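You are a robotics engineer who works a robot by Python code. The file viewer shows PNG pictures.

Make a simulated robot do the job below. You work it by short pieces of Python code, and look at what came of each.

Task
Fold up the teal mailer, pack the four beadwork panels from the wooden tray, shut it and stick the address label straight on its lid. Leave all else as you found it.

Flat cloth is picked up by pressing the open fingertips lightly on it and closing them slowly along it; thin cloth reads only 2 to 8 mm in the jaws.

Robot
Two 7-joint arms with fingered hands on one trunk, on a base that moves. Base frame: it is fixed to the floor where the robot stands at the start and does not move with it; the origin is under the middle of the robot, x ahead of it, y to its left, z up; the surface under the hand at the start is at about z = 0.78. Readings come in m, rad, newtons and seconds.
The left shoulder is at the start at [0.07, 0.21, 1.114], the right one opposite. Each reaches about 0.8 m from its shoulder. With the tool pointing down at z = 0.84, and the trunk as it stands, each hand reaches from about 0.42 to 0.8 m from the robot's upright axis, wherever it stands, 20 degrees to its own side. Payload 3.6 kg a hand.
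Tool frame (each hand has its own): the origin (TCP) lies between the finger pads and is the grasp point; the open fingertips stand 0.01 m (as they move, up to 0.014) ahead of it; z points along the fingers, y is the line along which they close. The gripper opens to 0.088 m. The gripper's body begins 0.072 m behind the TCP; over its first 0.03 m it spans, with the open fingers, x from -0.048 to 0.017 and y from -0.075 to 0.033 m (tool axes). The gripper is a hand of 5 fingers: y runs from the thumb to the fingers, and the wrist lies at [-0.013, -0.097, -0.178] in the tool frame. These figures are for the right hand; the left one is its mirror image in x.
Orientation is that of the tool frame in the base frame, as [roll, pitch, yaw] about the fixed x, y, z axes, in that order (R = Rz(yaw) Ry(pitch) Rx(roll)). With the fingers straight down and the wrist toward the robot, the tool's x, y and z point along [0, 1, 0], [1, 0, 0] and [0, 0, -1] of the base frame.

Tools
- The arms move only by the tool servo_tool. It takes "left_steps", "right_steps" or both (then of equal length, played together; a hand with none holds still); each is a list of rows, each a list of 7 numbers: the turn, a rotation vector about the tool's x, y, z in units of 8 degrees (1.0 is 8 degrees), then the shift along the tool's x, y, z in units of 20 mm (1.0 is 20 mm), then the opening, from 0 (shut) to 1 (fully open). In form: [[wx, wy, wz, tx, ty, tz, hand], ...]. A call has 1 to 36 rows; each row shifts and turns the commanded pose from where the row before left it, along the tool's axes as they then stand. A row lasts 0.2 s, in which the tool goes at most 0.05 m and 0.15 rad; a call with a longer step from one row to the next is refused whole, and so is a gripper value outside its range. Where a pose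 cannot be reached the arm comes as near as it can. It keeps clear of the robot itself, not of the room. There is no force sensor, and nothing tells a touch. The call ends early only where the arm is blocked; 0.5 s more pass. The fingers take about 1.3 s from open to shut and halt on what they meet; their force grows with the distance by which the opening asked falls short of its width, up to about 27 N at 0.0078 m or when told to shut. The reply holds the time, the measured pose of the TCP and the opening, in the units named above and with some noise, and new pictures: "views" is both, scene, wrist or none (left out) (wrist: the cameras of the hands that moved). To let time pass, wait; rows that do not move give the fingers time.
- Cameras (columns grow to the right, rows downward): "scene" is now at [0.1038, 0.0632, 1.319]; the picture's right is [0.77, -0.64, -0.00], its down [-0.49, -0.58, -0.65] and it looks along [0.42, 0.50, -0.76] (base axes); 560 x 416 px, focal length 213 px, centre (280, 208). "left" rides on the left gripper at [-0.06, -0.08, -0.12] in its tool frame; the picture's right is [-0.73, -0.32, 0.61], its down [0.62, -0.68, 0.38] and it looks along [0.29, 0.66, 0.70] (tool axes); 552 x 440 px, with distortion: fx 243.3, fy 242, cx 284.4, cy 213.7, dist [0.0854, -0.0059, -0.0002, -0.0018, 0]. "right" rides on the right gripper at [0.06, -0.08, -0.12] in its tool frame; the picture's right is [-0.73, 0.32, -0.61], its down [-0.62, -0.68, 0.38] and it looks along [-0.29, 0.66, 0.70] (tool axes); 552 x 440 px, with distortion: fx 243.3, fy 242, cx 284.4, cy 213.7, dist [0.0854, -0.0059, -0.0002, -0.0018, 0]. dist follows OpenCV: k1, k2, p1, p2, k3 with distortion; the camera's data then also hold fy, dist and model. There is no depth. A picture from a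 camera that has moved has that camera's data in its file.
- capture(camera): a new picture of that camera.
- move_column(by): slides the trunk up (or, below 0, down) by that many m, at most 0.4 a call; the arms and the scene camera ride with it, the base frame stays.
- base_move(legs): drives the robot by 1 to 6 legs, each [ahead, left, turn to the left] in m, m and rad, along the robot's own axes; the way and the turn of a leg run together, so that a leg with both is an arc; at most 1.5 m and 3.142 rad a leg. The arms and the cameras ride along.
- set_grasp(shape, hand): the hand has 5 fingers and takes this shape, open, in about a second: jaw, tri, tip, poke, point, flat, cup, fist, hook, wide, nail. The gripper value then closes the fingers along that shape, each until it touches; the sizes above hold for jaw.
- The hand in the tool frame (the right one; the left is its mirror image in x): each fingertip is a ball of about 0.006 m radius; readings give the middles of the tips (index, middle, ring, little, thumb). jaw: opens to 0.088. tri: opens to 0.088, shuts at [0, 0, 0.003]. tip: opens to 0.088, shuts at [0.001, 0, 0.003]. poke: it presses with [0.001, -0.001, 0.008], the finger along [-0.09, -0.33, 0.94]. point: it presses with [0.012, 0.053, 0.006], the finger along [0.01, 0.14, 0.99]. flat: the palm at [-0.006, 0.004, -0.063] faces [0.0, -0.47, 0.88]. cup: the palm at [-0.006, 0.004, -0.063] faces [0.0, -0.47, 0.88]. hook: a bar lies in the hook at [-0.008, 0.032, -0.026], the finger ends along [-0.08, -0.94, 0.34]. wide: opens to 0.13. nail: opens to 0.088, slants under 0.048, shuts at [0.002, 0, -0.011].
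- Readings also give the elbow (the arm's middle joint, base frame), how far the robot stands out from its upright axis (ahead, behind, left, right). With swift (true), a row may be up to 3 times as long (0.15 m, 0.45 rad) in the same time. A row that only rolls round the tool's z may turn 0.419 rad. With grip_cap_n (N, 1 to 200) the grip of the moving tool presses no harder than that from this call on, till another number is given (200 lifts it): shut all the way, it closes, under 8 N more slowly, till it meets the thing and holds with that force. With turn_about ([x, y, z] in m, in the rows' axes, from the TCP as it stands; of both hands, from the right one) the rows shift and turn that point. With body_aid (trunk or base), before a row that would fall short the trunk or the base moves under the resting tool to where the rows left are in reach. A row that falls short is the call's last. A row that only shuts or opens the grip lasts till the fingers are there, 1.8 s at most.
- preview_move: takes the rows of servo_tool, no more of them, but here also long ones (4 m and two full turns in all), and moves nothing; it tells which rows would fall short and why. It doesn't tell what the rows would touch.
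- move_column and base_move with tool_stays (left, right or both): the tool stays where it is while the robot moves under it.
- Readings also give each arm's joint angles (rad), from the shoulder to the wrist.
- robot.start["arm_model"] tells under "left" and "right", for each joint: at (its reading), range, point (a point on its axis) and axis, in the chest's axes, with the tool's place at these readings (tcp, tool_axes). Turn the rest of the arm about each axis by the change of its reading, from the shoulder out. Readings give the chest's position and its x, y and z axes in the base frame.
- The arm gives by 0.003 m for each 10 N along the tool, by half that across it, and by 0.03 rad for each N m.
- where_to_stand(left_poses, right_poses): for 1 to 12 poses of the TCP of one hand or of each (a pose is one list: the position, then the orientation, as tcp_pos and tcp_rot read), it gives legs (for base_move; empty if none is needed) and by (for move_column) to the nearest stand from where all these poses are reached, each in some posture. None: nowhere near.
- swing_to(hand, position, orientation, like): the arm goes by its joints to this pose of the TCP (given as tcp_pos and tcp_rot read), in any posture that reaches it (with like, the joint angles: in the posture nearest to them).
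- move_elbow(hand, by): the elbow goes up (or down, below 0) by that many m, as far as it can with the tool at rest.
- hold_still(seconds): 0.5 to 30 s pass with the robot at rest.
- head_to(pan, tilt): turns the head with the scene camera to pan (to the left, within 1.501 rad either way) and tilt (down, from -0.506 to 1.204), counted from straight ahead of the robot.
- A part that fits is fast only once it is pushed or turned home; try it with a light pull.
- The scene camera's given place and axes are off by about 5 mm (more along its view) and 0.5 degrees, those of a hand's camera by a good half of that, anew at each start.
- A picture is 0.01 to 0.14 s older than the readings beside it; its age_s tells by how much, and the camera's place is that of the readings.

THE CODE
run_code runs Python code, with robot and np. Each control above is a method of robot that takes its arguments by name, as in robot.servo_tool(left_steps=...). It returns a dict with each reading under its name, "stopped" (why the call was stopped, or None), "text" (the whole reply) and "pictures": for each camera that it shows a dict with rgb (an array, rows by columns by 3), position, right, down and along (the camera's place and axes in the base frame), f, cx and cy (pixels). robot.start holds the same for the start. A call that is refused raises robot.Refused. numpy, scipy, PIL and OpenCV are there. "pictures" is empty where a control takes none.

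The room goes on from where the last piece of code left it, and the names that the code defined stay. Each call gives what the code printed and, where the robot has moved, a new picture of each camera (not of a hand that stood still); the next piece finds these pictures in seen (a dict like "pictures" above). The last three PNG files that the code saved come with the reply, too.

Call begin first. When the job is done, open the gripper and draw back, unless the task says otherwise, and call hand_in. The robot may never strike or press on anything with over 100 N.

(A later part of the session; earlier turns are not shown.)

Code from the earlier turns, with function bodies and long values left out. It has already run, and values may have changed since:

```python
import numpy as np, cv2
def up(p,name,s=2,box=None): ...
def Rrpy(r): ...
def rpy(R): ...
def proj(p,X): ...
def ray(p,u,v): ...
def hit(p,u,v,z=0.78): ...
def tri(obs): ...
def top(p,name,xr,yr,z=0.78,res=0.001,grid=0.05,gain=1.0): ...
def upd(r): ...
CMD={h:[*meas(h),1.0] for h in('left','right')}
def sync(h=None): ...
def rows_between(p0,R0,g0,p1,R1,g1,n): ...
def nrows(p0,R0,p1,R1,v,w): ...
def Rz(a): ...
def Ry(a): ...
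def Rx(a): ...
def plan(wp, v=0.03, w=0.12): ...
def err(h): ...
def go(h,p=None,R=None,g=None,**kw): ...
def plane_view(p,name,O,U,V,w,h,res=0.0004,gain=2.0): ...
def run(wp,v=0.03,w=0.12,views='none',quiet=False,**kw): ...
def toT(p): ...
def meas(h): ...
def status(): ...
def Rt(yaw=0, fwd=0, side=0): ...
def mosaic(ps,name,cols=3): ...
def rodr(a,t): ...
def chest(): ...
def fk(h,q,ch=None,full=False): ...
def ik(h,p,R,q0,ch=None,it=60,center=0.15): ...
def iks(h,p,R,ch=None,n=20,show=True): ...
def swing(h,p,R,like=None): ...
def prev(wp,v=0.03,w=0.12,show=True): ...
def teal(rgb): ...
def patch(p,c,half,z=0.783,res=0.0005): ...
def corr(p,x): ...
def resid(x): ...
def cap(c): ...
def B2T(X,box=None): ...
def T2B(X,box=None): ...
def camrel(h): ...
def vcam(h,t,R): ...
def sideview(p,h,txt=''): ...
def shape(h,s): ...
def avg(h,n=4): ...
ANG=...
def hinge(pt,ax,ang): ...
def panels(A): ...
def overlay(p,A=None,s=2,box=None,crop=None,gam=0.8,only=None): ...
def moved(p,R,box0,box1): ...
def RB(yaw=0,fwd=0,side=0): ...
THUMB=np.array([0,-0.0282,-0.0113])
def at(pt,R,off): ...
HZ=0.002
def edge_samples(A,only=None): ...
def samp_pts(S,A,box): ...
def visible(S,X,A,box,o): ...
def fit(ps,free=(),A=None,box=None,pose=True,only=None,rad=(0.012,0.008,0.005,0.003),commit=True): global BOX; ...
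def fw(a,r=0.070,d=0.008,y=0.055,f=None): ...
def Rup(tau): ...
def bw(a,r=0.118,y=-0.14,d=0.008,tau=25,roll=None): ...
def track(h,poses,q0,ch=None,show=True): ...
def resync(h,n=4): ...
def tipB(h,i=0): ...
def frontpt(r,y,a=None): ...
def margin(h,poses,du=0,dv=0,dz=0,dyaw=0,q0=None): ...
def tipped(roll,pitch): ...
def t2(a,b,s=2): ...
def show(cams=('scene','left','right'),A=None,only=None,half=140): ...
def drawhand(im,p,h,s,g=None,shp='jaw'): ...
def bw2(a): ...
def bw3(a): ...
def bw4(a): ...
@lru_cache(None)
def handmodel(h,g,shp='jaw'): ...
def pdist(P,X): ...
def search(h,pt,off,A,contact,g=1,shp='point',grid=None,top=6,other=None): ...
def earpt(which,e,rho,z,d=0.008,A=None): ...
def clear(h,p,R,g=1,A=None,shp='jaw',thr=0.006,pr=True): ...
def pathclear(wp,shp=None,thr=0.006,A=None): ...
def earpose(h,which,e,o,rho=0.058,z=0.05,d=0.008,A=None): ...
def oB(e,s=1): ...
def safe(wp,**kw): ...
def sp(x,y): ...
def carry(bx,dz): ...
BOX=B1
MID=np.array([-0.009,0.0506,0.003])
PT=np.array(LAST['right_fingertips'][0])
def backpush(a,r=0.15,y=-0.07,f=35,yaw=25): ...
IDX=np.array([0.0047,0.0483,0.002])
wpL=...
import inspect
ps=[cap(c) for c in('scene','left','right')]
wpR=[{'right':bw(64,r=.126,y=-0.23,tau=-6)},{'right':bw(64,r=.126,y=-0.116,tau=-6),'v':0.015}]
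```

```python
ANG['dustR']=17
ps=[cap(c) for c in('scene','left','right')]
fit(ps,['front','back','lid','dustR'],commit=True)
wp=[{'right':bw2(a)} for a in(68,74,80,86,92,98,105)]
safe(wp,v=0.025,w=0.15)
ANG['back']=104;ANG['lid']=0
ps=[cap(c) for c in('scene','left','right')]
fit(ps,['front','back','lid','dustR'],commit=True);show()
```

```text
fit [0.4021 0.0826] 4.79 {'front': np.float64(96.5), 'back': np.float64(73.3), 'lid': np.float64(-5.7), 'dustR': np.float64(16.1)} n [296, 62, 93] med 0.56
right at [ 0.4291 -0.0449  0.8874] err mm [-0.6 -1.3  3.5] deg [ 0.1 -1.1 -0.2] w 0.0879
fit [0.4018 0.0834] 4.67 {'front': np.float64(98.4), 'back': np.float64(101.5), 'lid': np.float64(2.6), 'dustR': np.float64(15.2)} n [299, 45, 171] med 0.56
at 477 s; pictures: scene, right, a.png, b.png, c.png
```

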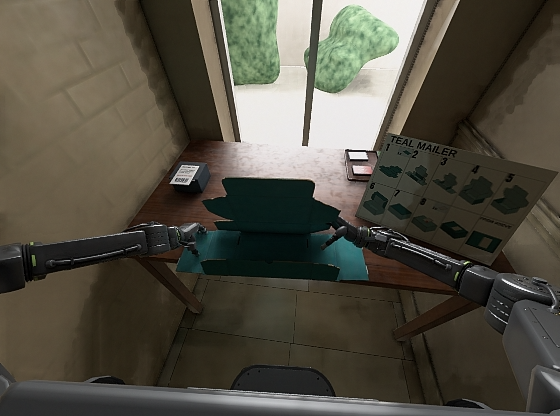

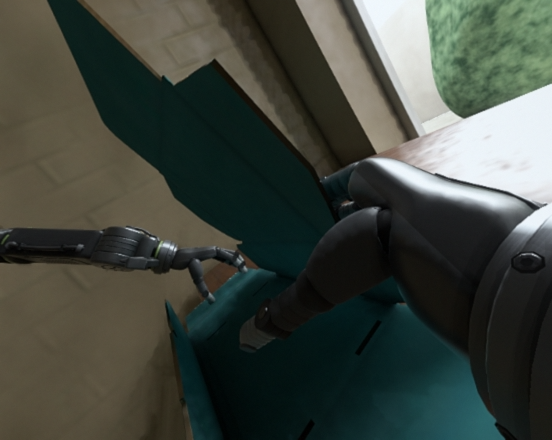

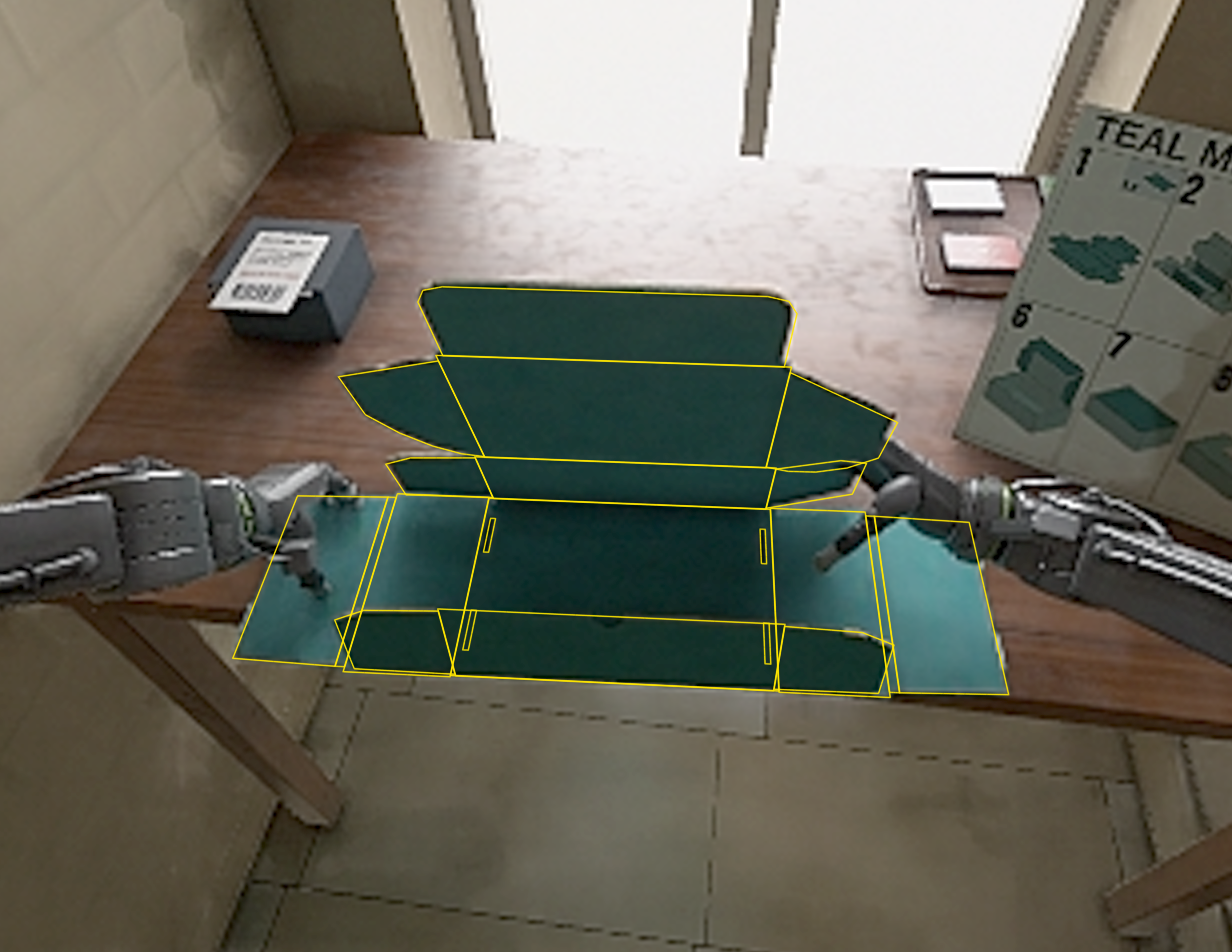

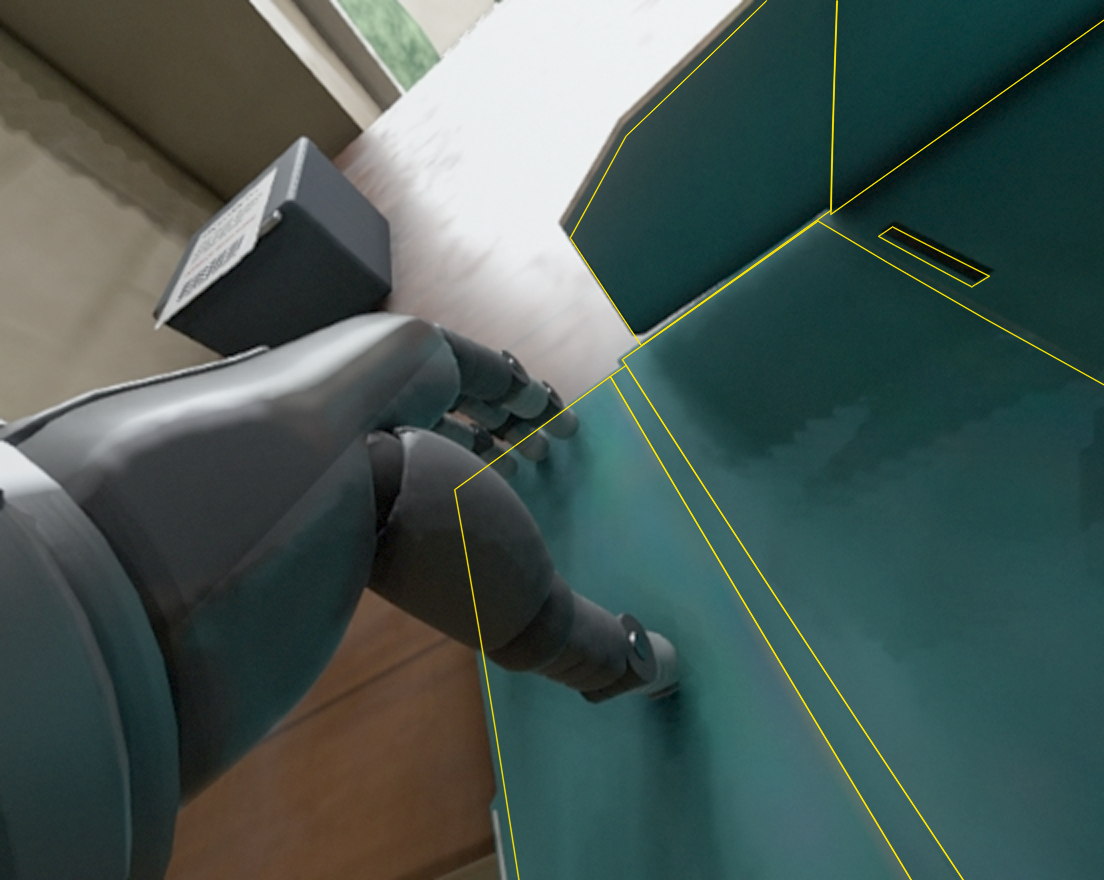

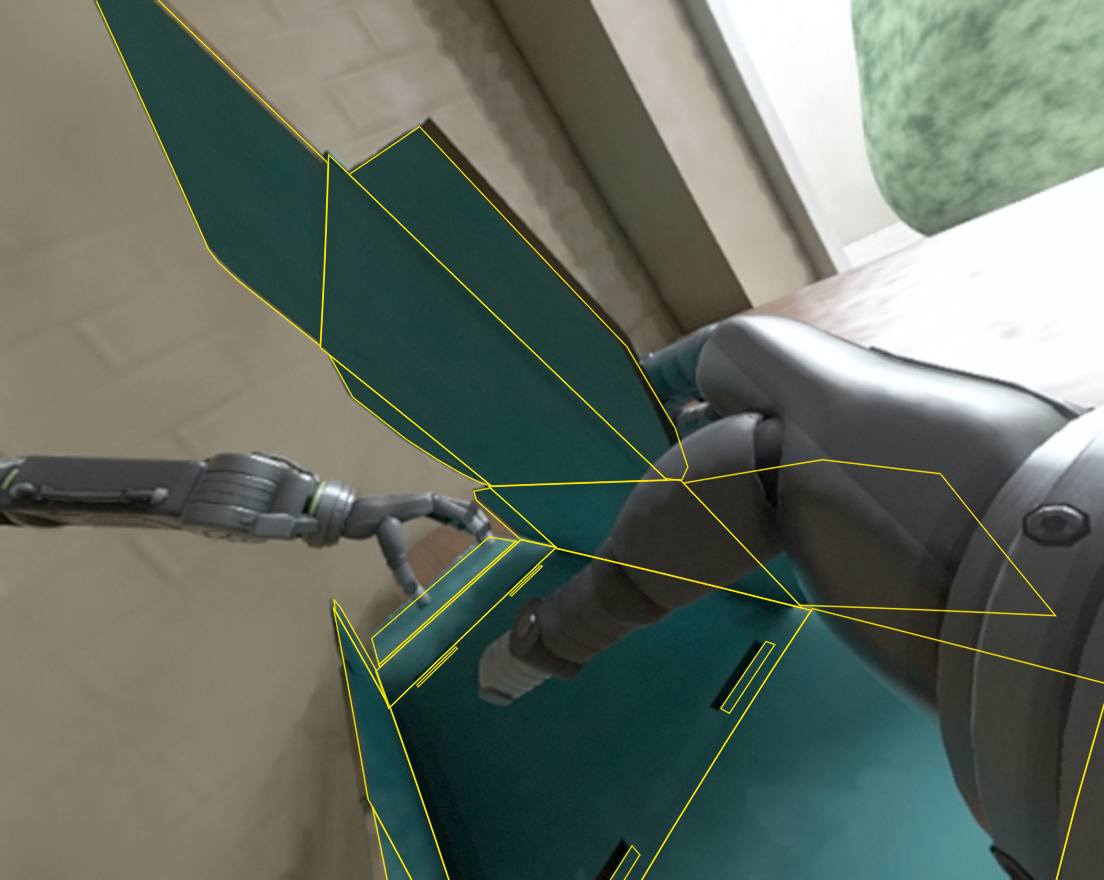

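```python
wp=[{'right':bw2(a)} for a in(110,115,120,124)]
safe(wp,v=0.02,w=0.15)
ANG['back']=120;ANG['lid']=3
ps=[cap(c) for c in('scene','left','right')]
fit(ps,['front','back','lid','dustR'],commit=True)
wp=[{'right':bw2(a)} for a in(118,110,102,95,88,82)]
safe(wp,v=0.025,w=0.15)
ANG['back']=88;ANG['lid']=0
ps=[cap(c) for c in('scene','left','right')]
fit(ps,['front','back','lid','dustR'],commit=True);show()
```

```text
right at [ 0.4074 -0.0553  0.8642] err mm [ 1.  -2.2  2.8] deg [ 0.4 -1.  -0.6] w 0.0879
fit [0.4023 0.0823] 4.72 {'front': np.float64(97.8), 'back': np.float64(116.8), 'lid': np.float64(9.2), 'dustR': np.float64(14.6)} n [400, 52, 225] med 0.53
right at [ 0.4721 -0.0337  0.9038] err mm [0.7 1.  2.2] deg [-0.1 -1.2  0.1] w 0.0878
fit [0.403  0.0833] 4.48 {'front': np.float64(95.5), 'back': np.float64(86.7), 'lid': np.float64(2.2), 'dustR': np.float64(-3.8)} n [254, 44, 68] med 0.6
at 481 s; pictures: scene, right, a.png, b.png, c.png
```

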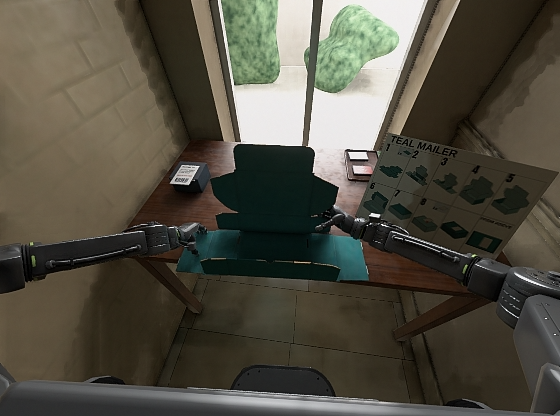

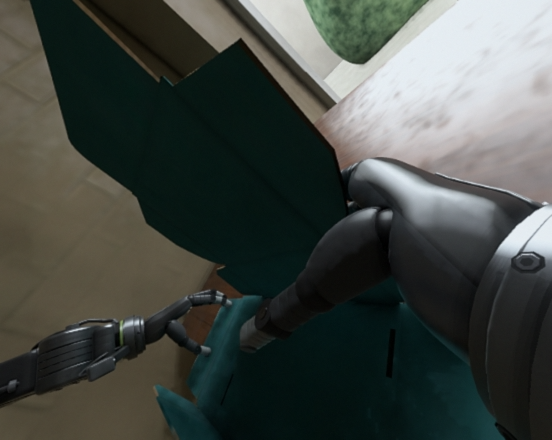

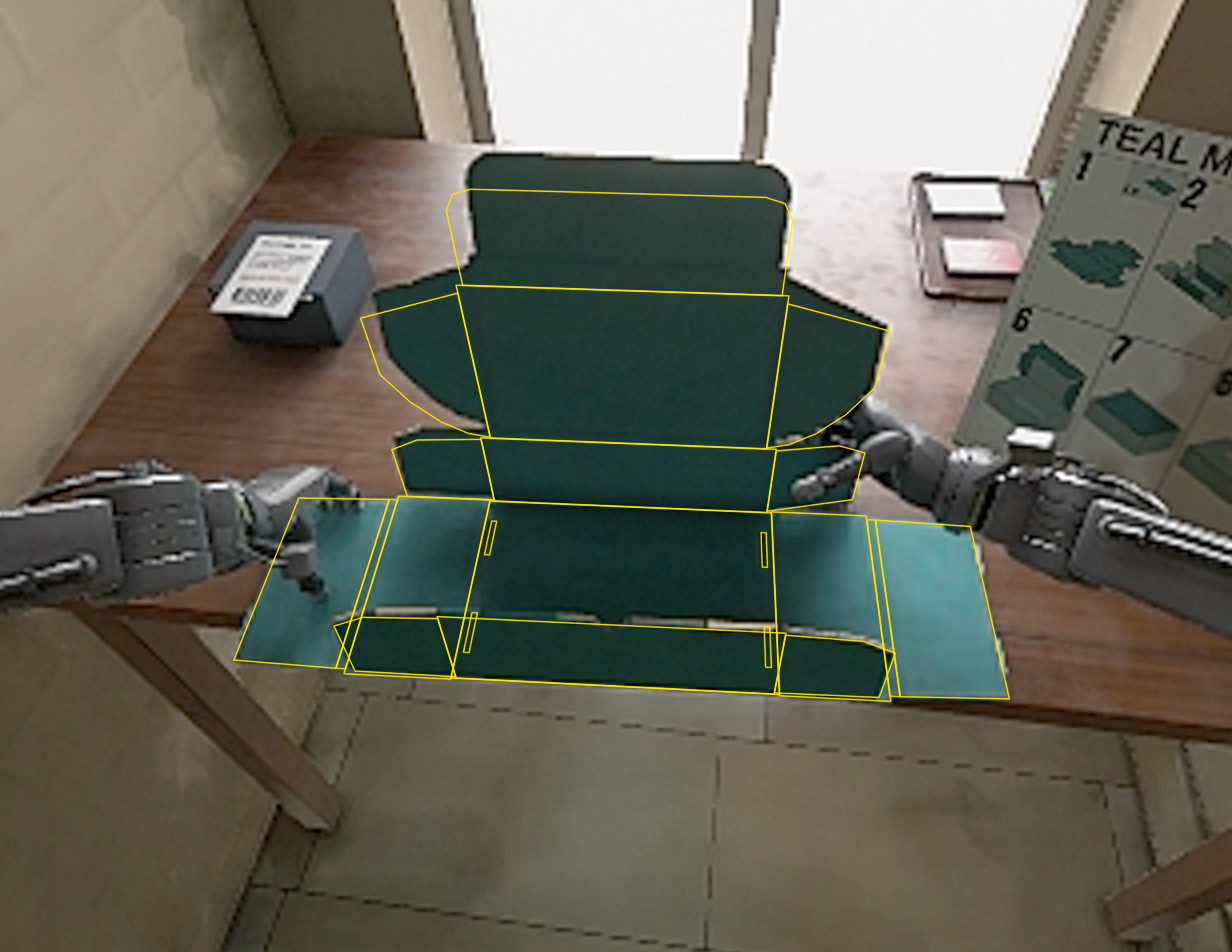

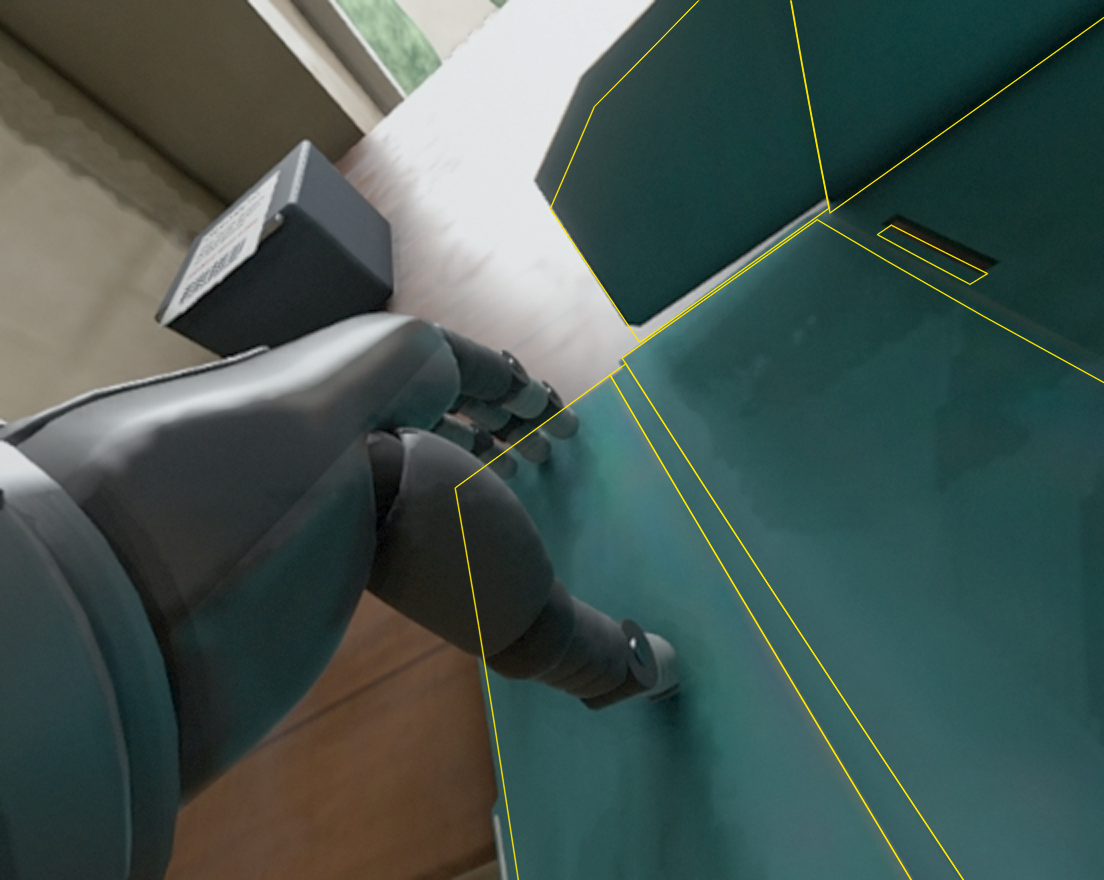

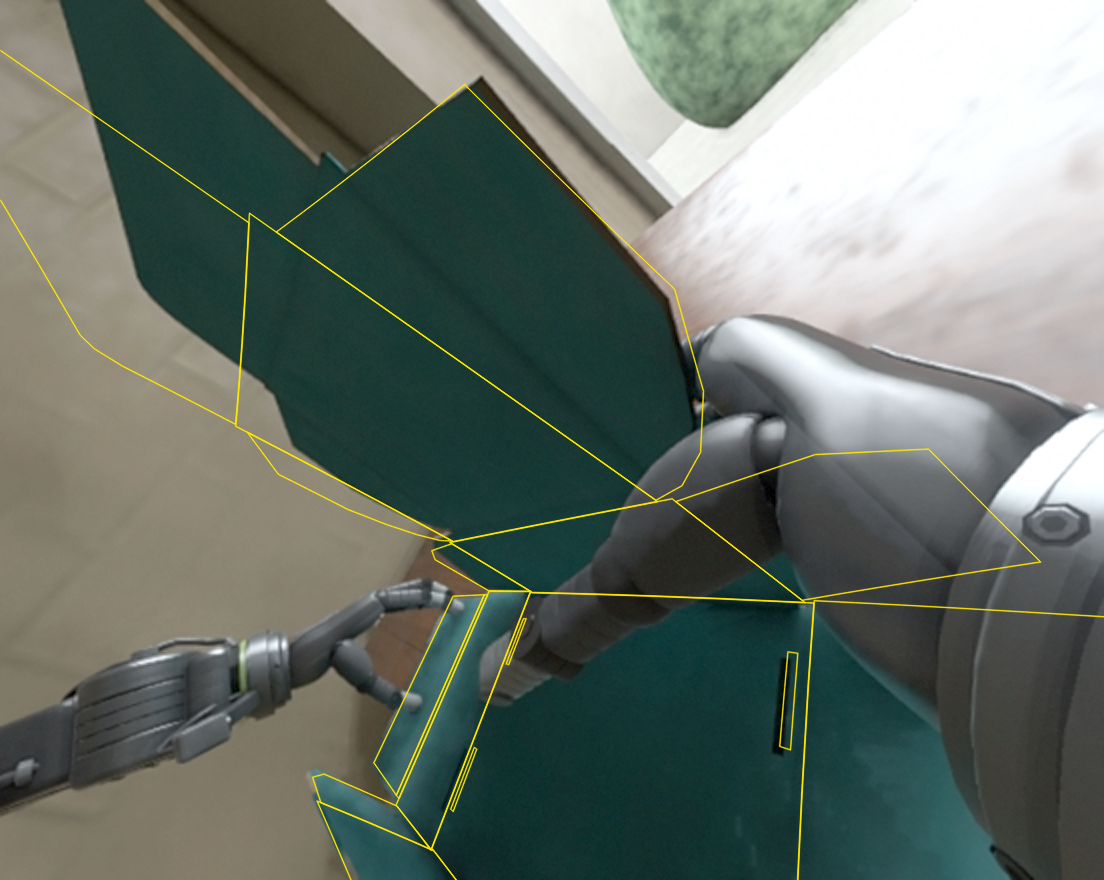

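```python
wp=[{'right':bw2(a)} for a in(88,95,102,110,117,124,130,135,140)]
for a in(130,135,140): clear('right',*bw2(a)[:2],A=dict(back=a-7,lid=10,dustR=14))
safe(wp,v=0.025,w=0.15)
ANG.update(back=131,lid=13,dustR=14,front=98)
ps=[cap(c) for c in('scene','left','right')]
fit(ps,['front','back','lid','dustR'],commit=True);show()
```

```text
{'middle-lid': -7, 'ring-lid': -6, 'index-lid': -6, 'ring-dustR': -2, 'middle-dustR': -2, 'index-dustR': -1, 'ring-back': 2, 'little-back': 3, 'little-lid': 3, 'little-dustR': 4, 'thenar-dustR': 4, 'little-earBR': 4, 'palm-earBR': 6}
    {'middle-lid': -7, 'ring-lid': -6, 'index-lid': -6, 'ring-dustR': -1, 'middle-dustR': -1, 'index-dustR': 0, 'ring-back': 2, 'little-back': 4, 'little-lid': 4, 'little-dustR': 4}
    {'middle-lid': -7, 'index-lid': -7, 'ring-lid': -6, 'ring-dustR': 1, 'middle-dustR': 1, 'index-dustR': 1, 'ring-back': 2, 'little-back': 4, 'little-lid': 4, 'little-dustR': 5}
right at [ 0.3966 -0.0608  0.8428] err mm [ 1.7 -1.6  2.1] deg [ 0.8 -1.3 -0.7] w 0.0879
fit [0.4023 0.084 ] 4.61 {'front': np.float64(98.1), 'back': np.float64(123.7), 'lid': np.float64(20.3), 'dustR': np.float64(18.5)} n [266, 59, 125] med 0.35
at 484 s; pictures: scene, right, a.png, b.png, c.png
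```

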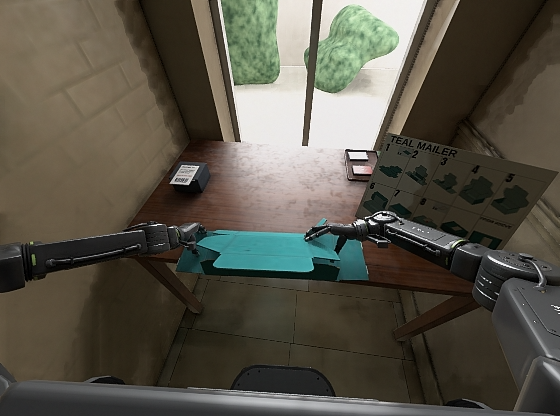

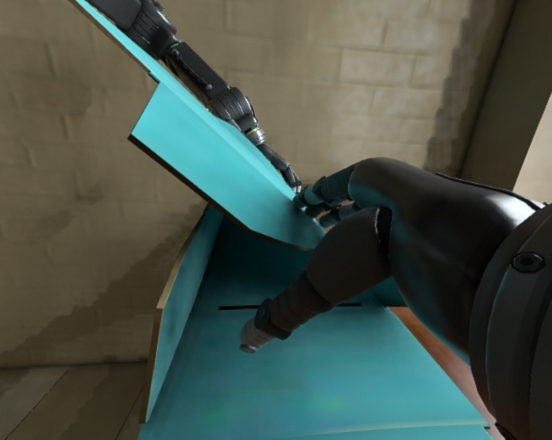

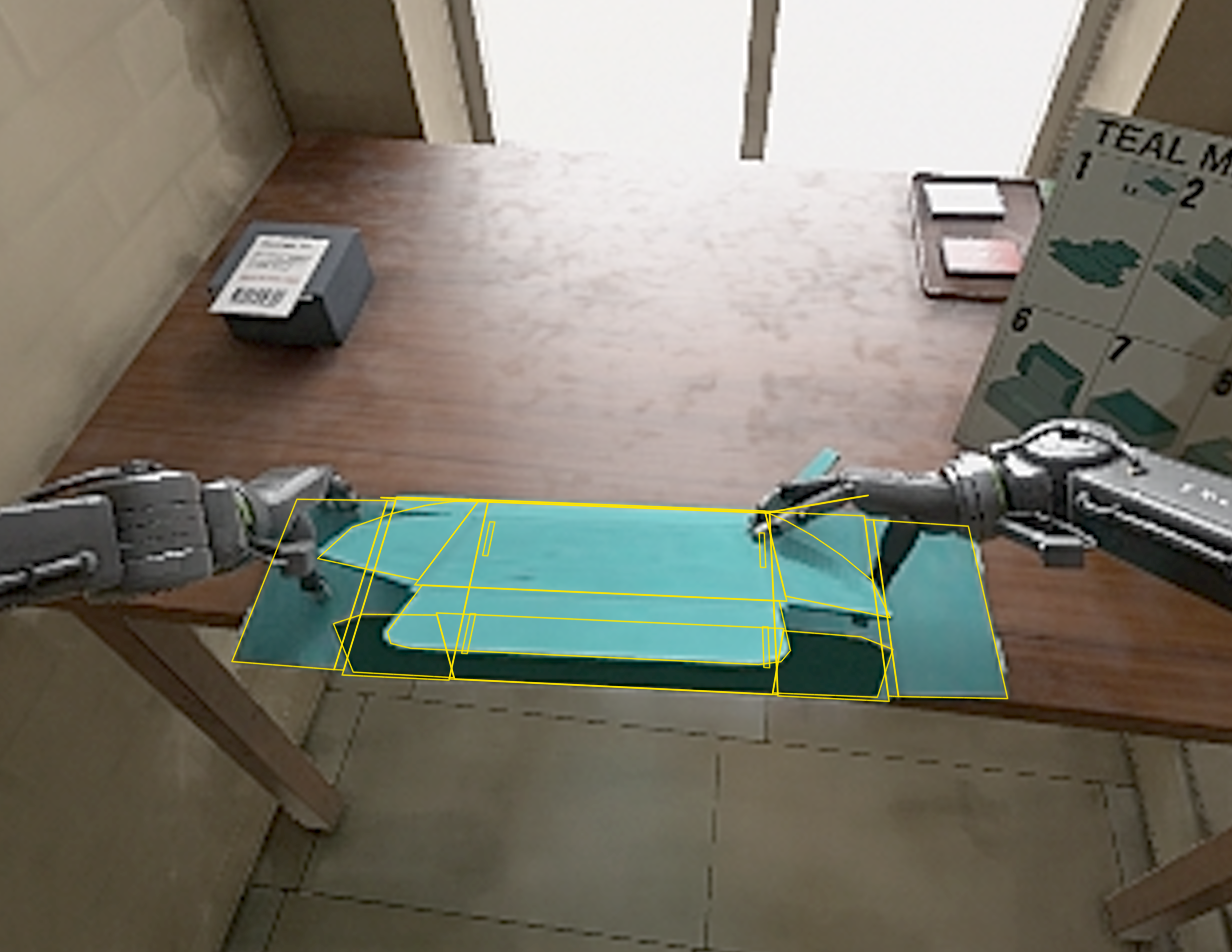

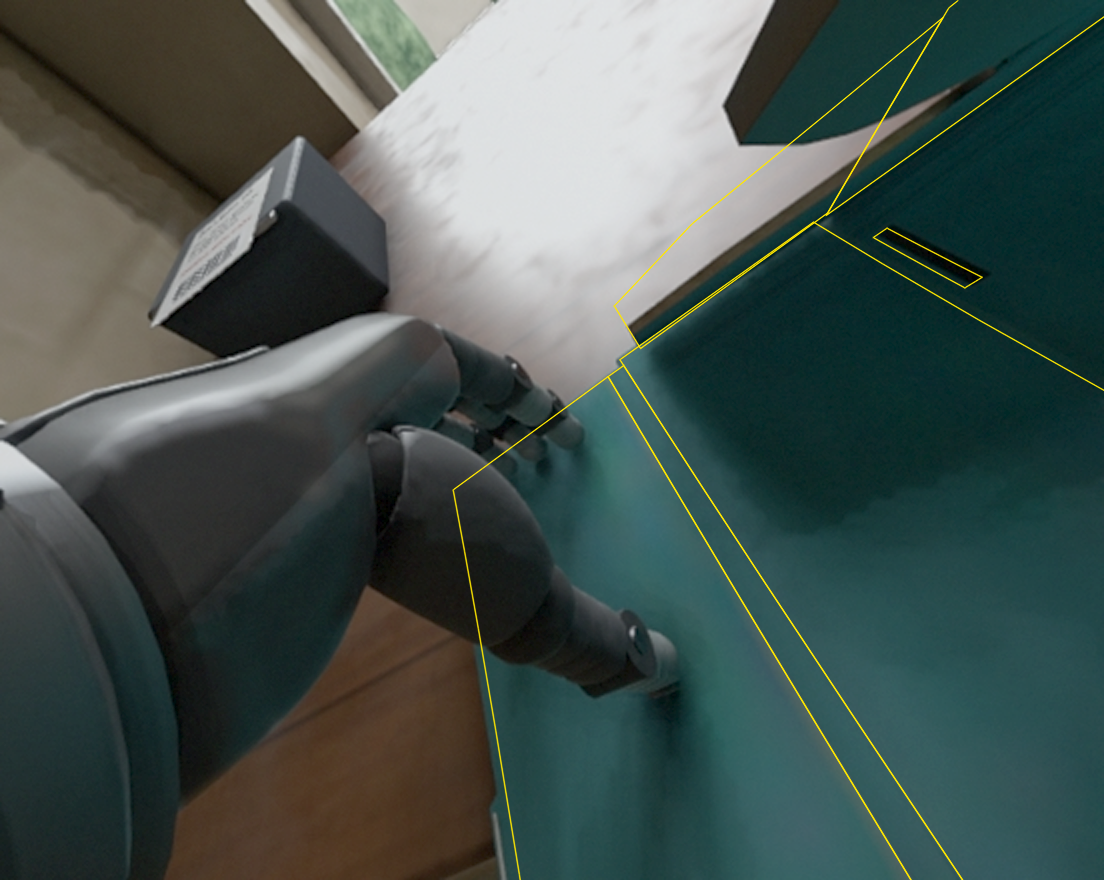

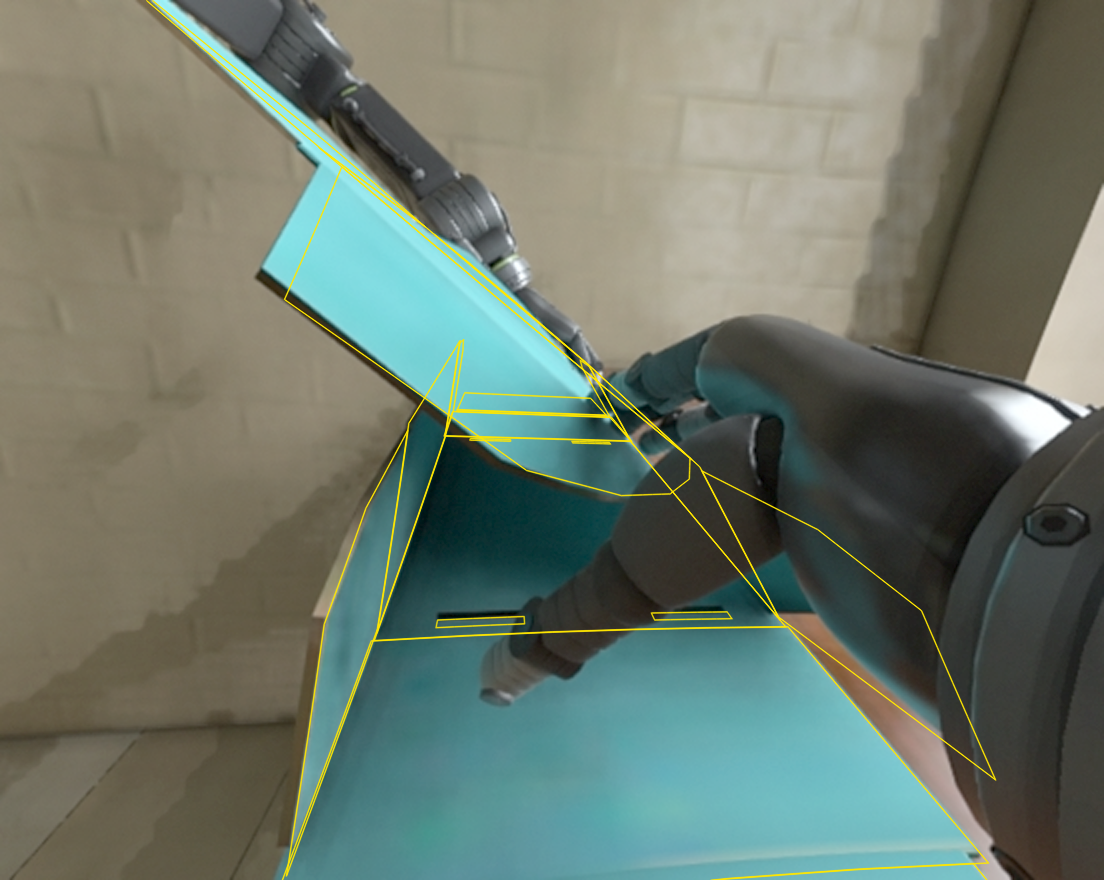

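```python
for b0,l0,e0 in[(134,8,-50),(137,5,-60),(130,12,-40)]:
    a,b=fit(ps,['front','back','lid','dustR','earBR','earBL'],A={**ANG,'back':b0,'lid':l0,'earBR':e0},commit=False)
a,b=fit(ps,['front','back','lid','dustR','earBR','earBL'],A={**ANG,'back':134,'lid':8,'earBR':-55},commit=True)
show()
```

```text
fit [0.4024 0.0839] 4.56 {'front': np.float64(98.1), 'back': np.float64(131.2), 'lid': np.float64(9.3), 'dustR': np.float64(14.4), 'earBR': np.float64(-48.6), 'earBL': np.float64(0.1)} n [266, 62, 138] med 0.43
fit [0.4027 0.0839] 4.71 {'front': np.float64(97.5), 'back': np.float64(130.9), 'lid': np.float64(14.6), 'dustR': np.float64(27.2), 'earBR': np.float64(-47.7), 'earBL': np.float64(-0.1)} n [213, 40, 65] med 0.41
fit [0.4023 0.0838] 4.79 {'front': np.float64(97.8), 'back': np.float64(123.6), 'lid': np.float64(19.4), 'dustR': np.float64(20.4), 'earBR': np.float64(-38.3), 'earBL': np.float64(0.0)} n [248, 63, 165] med 0.39
fit [0.4024 0.0839] 4.57 {'front': np.float64(98.2), 'back': np.float64(131.2), 'lid': np.float64(9.3), 'dustR': np.float64(14.4), 'earBR': np.float64(-408.9), 'earBL': np.float64(0.1)} n [266, 61, 138] med 0.4
at 484 s; pictures: a.png, b.png, c.png
```

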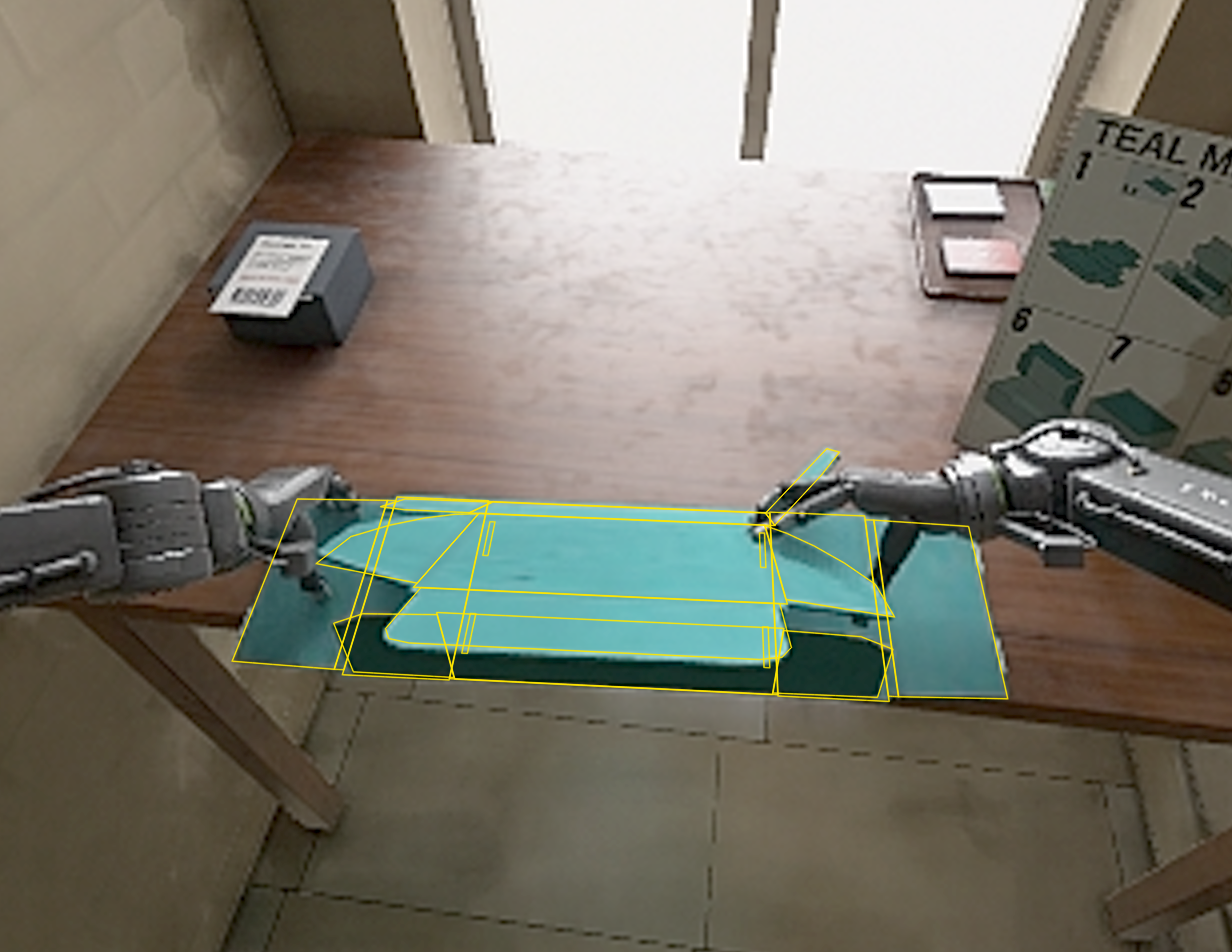

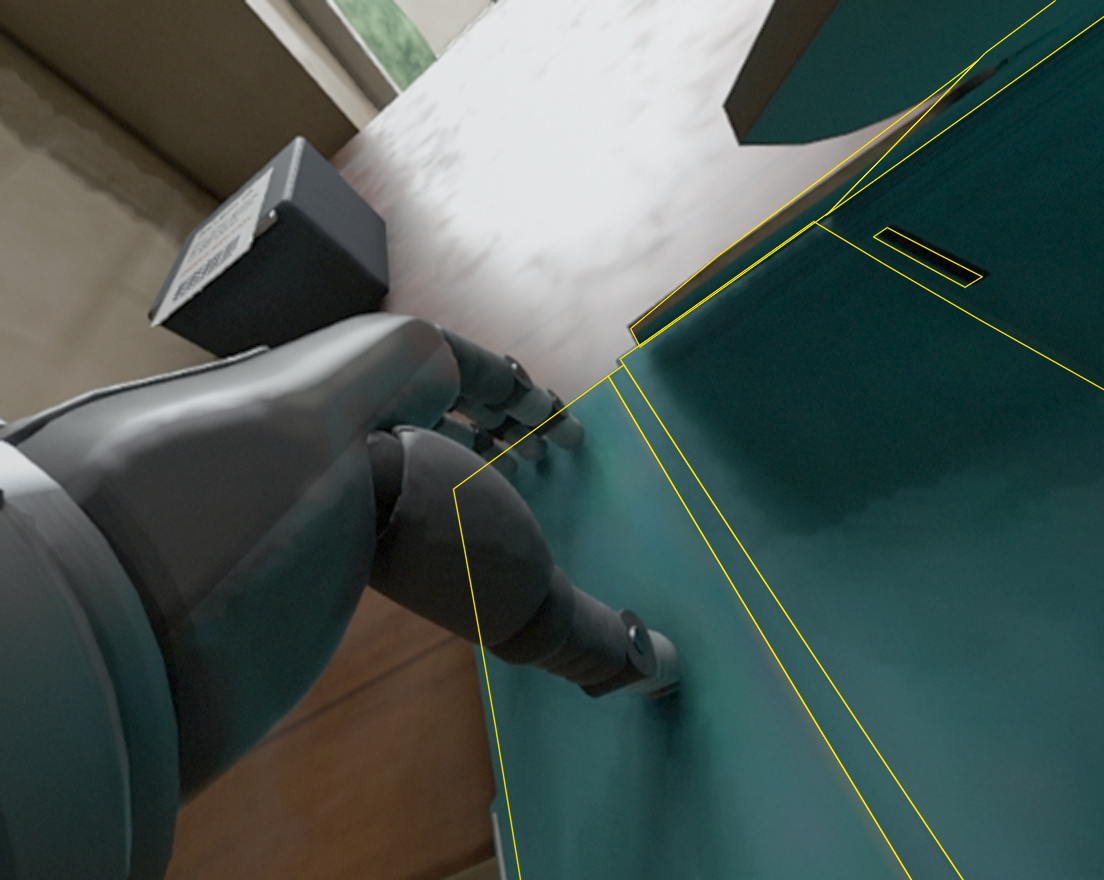

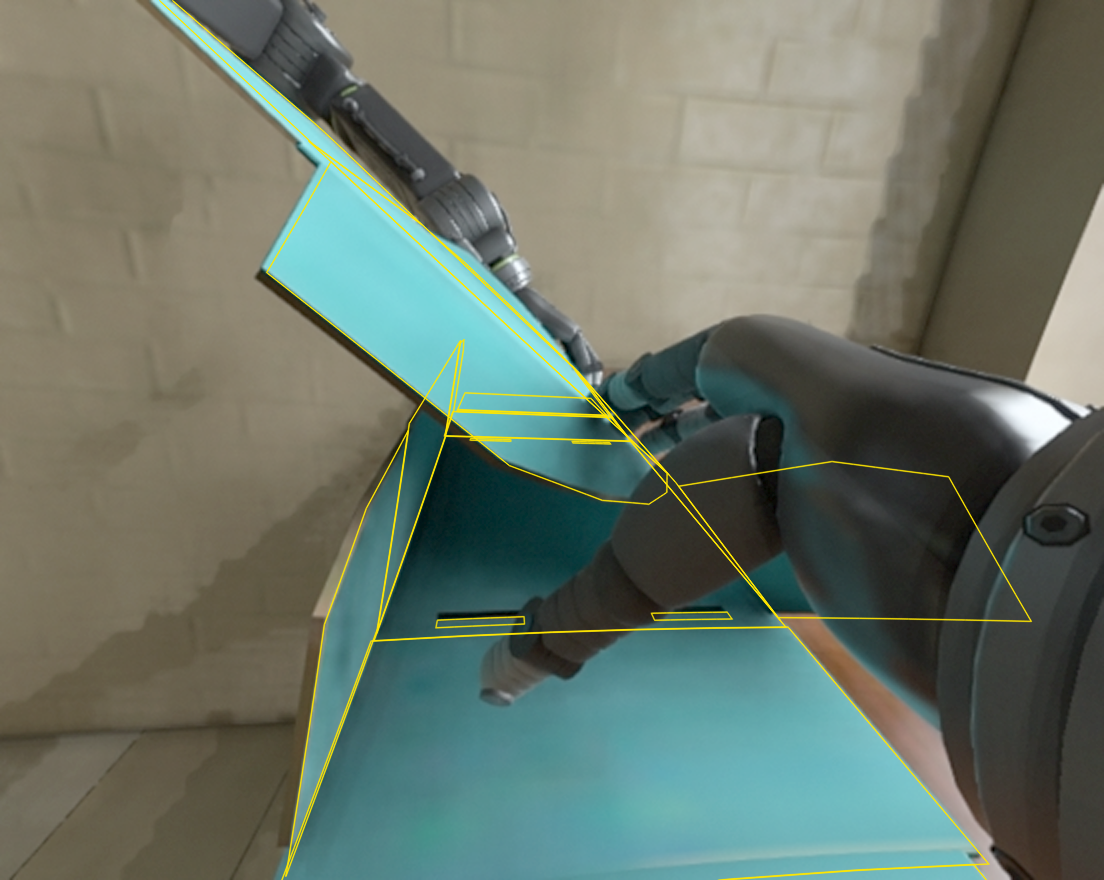

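```python
ANG['earBR']=-49
wp=[{'right':bw2(a)} for a in(135,130,124,117,110,102,95,89,84)]
safe(wp,v=0.025,w=0.15)
ps=[cap(c) for c in('scene','left','right')]
best=None
for b0 in(82,88,94):
    a,b=fit(ps,['back','lid','dustR','earBR'],A={**ANG,'back':b0,'lid':0,'earBR':-40},commit=False)
ANG.update(back=88,lid=0,earBR=-40);show()
```

```text
right at [ 0.4674 -0.0334  0.9026] err mm [0.3 0.5 1.8] deg [-0.5 -1.1 -0.1] w 0.0855
fit [0.4021 0.0841] 4.49 {'back': np.float64(87.4), 'lid': np.float64(-0.3), 'dustR': np.float64(15.6), 'earBR': np.float64(-39.2)} n [302, 44, 104] med 0.56
fit [0.4023 0.0839] 4.56 {'back': np.float64(87.0), 'lid': np.float64(1.8), 'dustR': np.float64(14.2), 'earBR': np.float64(-39.1)} n [304, 45, 136] med 0.58
fit [0.402 0.084] 4.44 {'back': np.float64(88.7), 'lid': np.float64(9.3), 'dustR': np.float64(0.7), 'earBR': np.float64(-39.0)} n [263, 43, 96] med 0.59
at 487 s; pictures: scene, right, a.png, b.png, c.png
```

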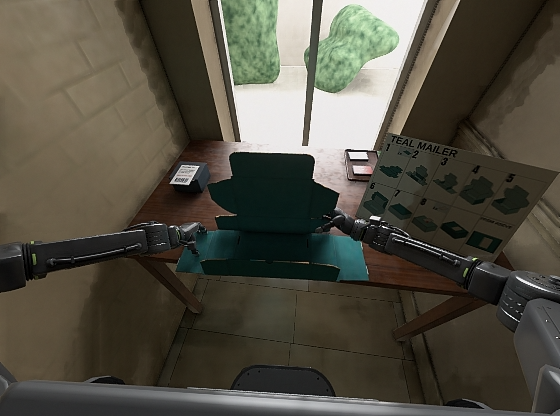

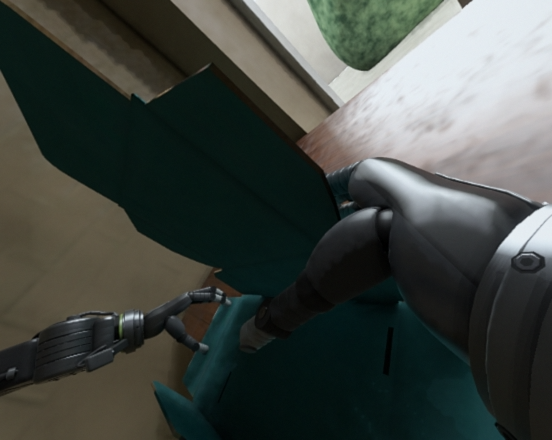

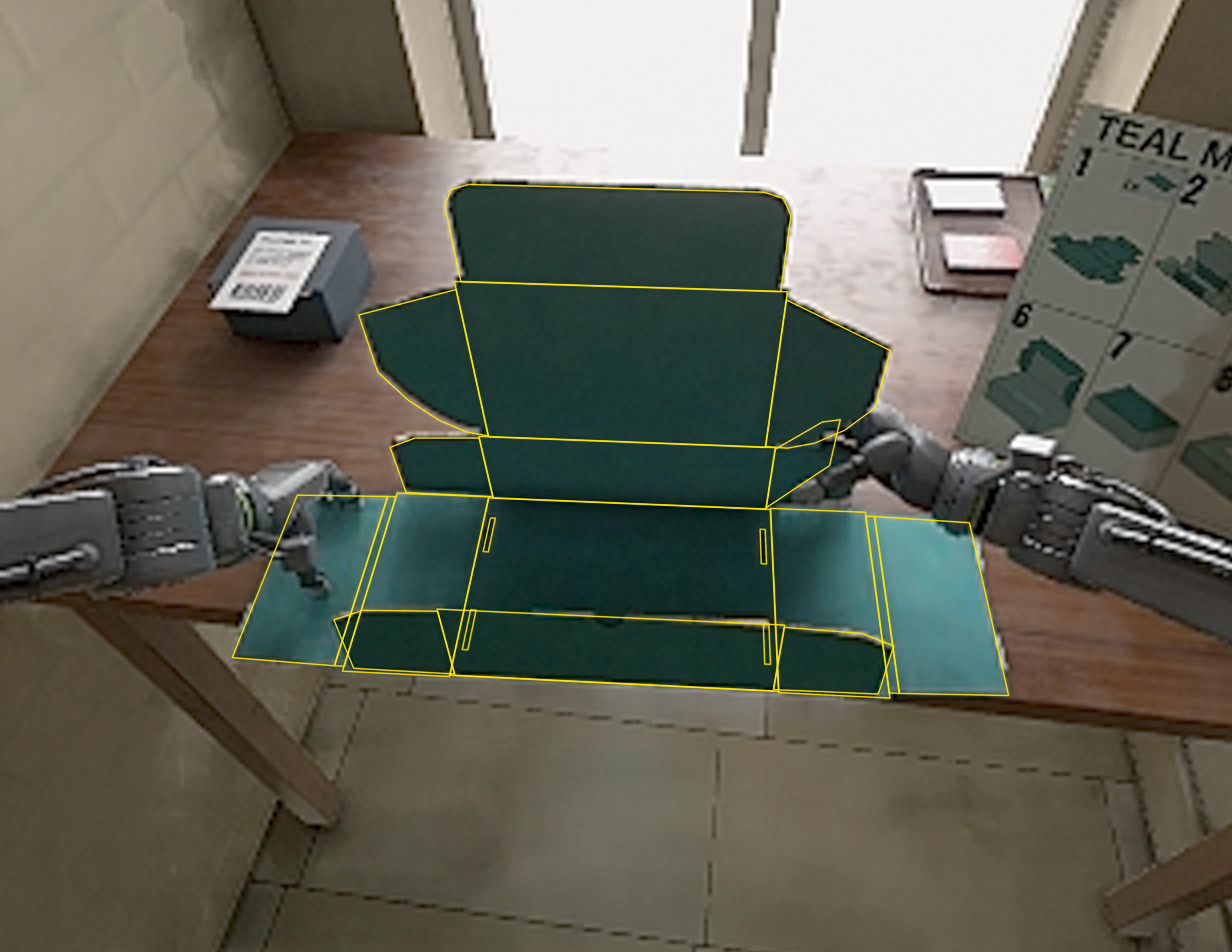

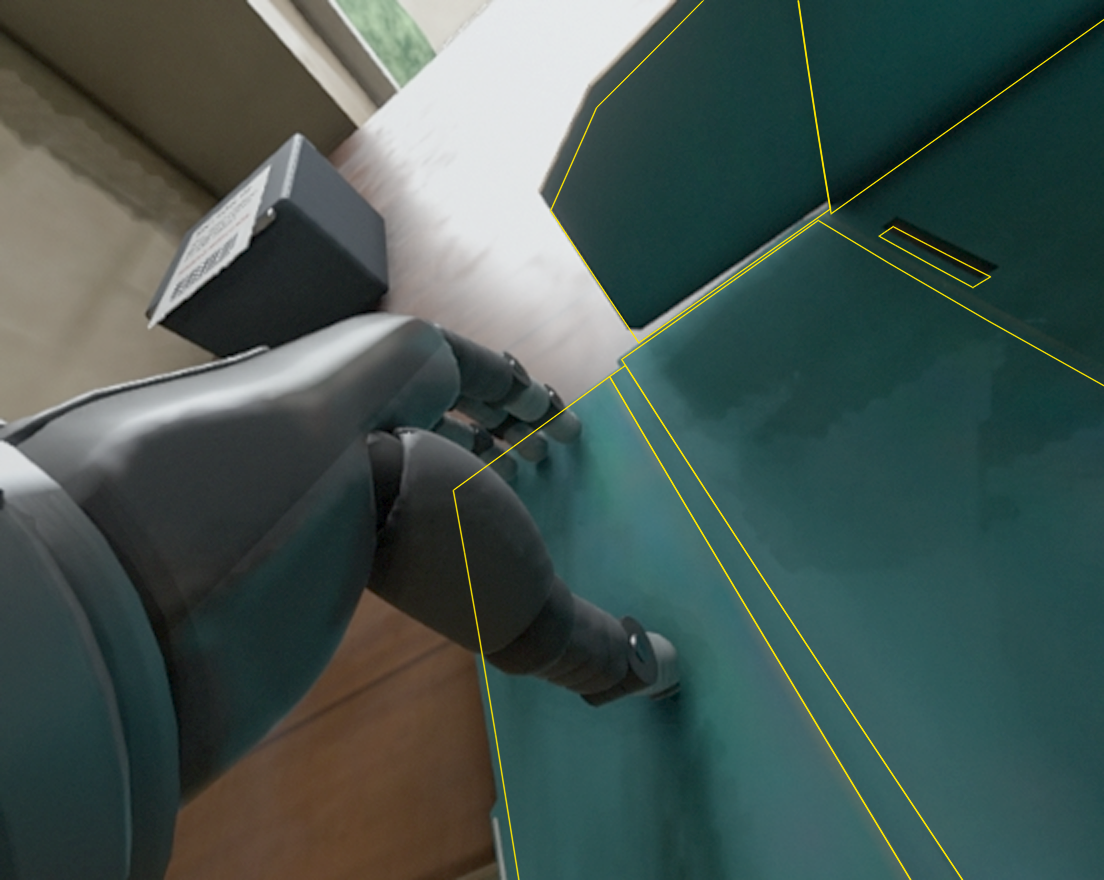

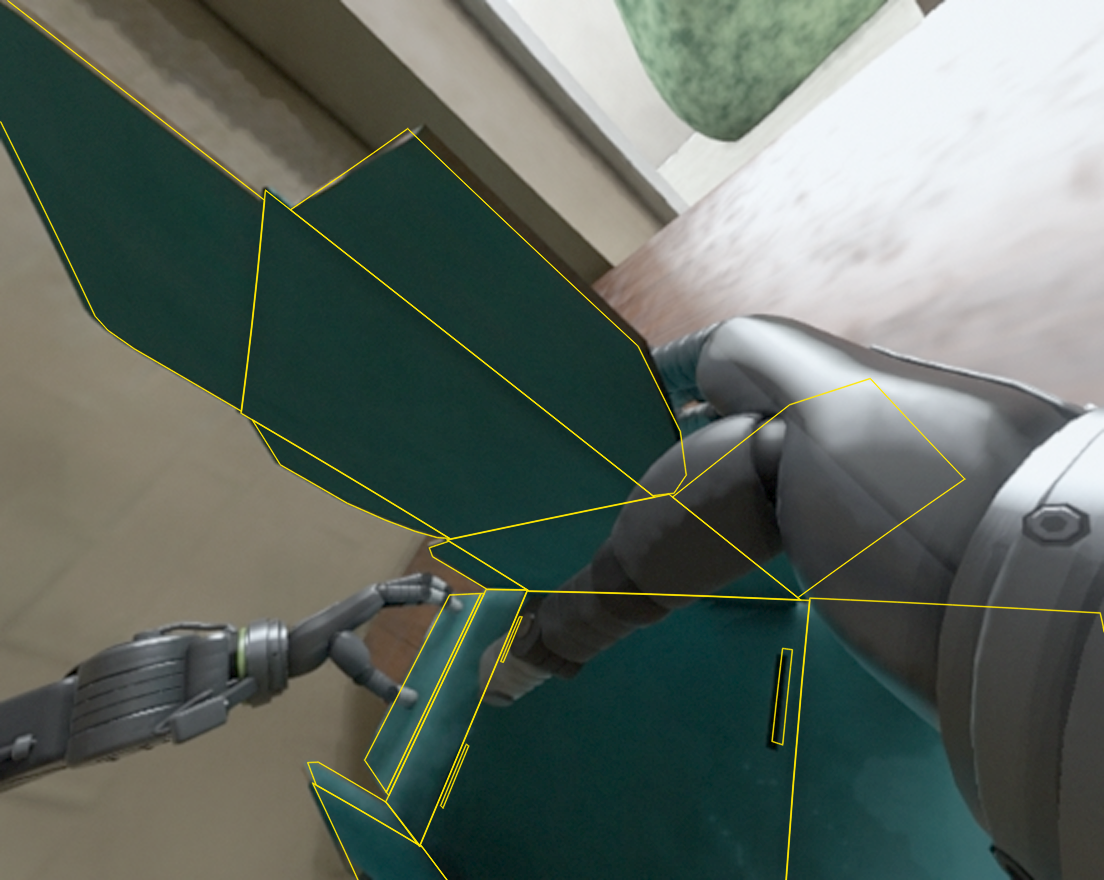

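```python
p,R,g=CMD['right']
d=Rz(BOX['yaw'])@np.array([0,-1,0])
wp=[{'right':(p+d*0.03+[0,0,0.002],None,None),'v':0.01},{'right':(p+d*0.11+[0,0,0.01],None,None)}]
pathclear(wp);safe(wp,v=0.02)
ps=[cap(c) for c in('scene','left','right')]
fit(ps,['front','back','lid','dustR','earBR'],commit=True);show()
```

```text
right 10 {'little-earBR': (-7, 0), 'ring-earBR': (4, 0), 'thenar-dustR': (5, 0)}
right at [ 0.4765 -0.1437  0.912 ] err mm [ 0.7 -0.2  1.2] deg [-0.  -0.3 -0. ] w 0.0855
fit [0.4026 0.0838] 4.51 {'front': np.float64(97.2), 'back': np.float64(86.3), 'lid': np.float64(0.1), 'dustR': np.float64(14.2), 'earBR': np.float64(-18.2)} n [331, 55, 197] med 0.5
at 490 s; pictures: scene, right, a.png, b.png, c.png
```

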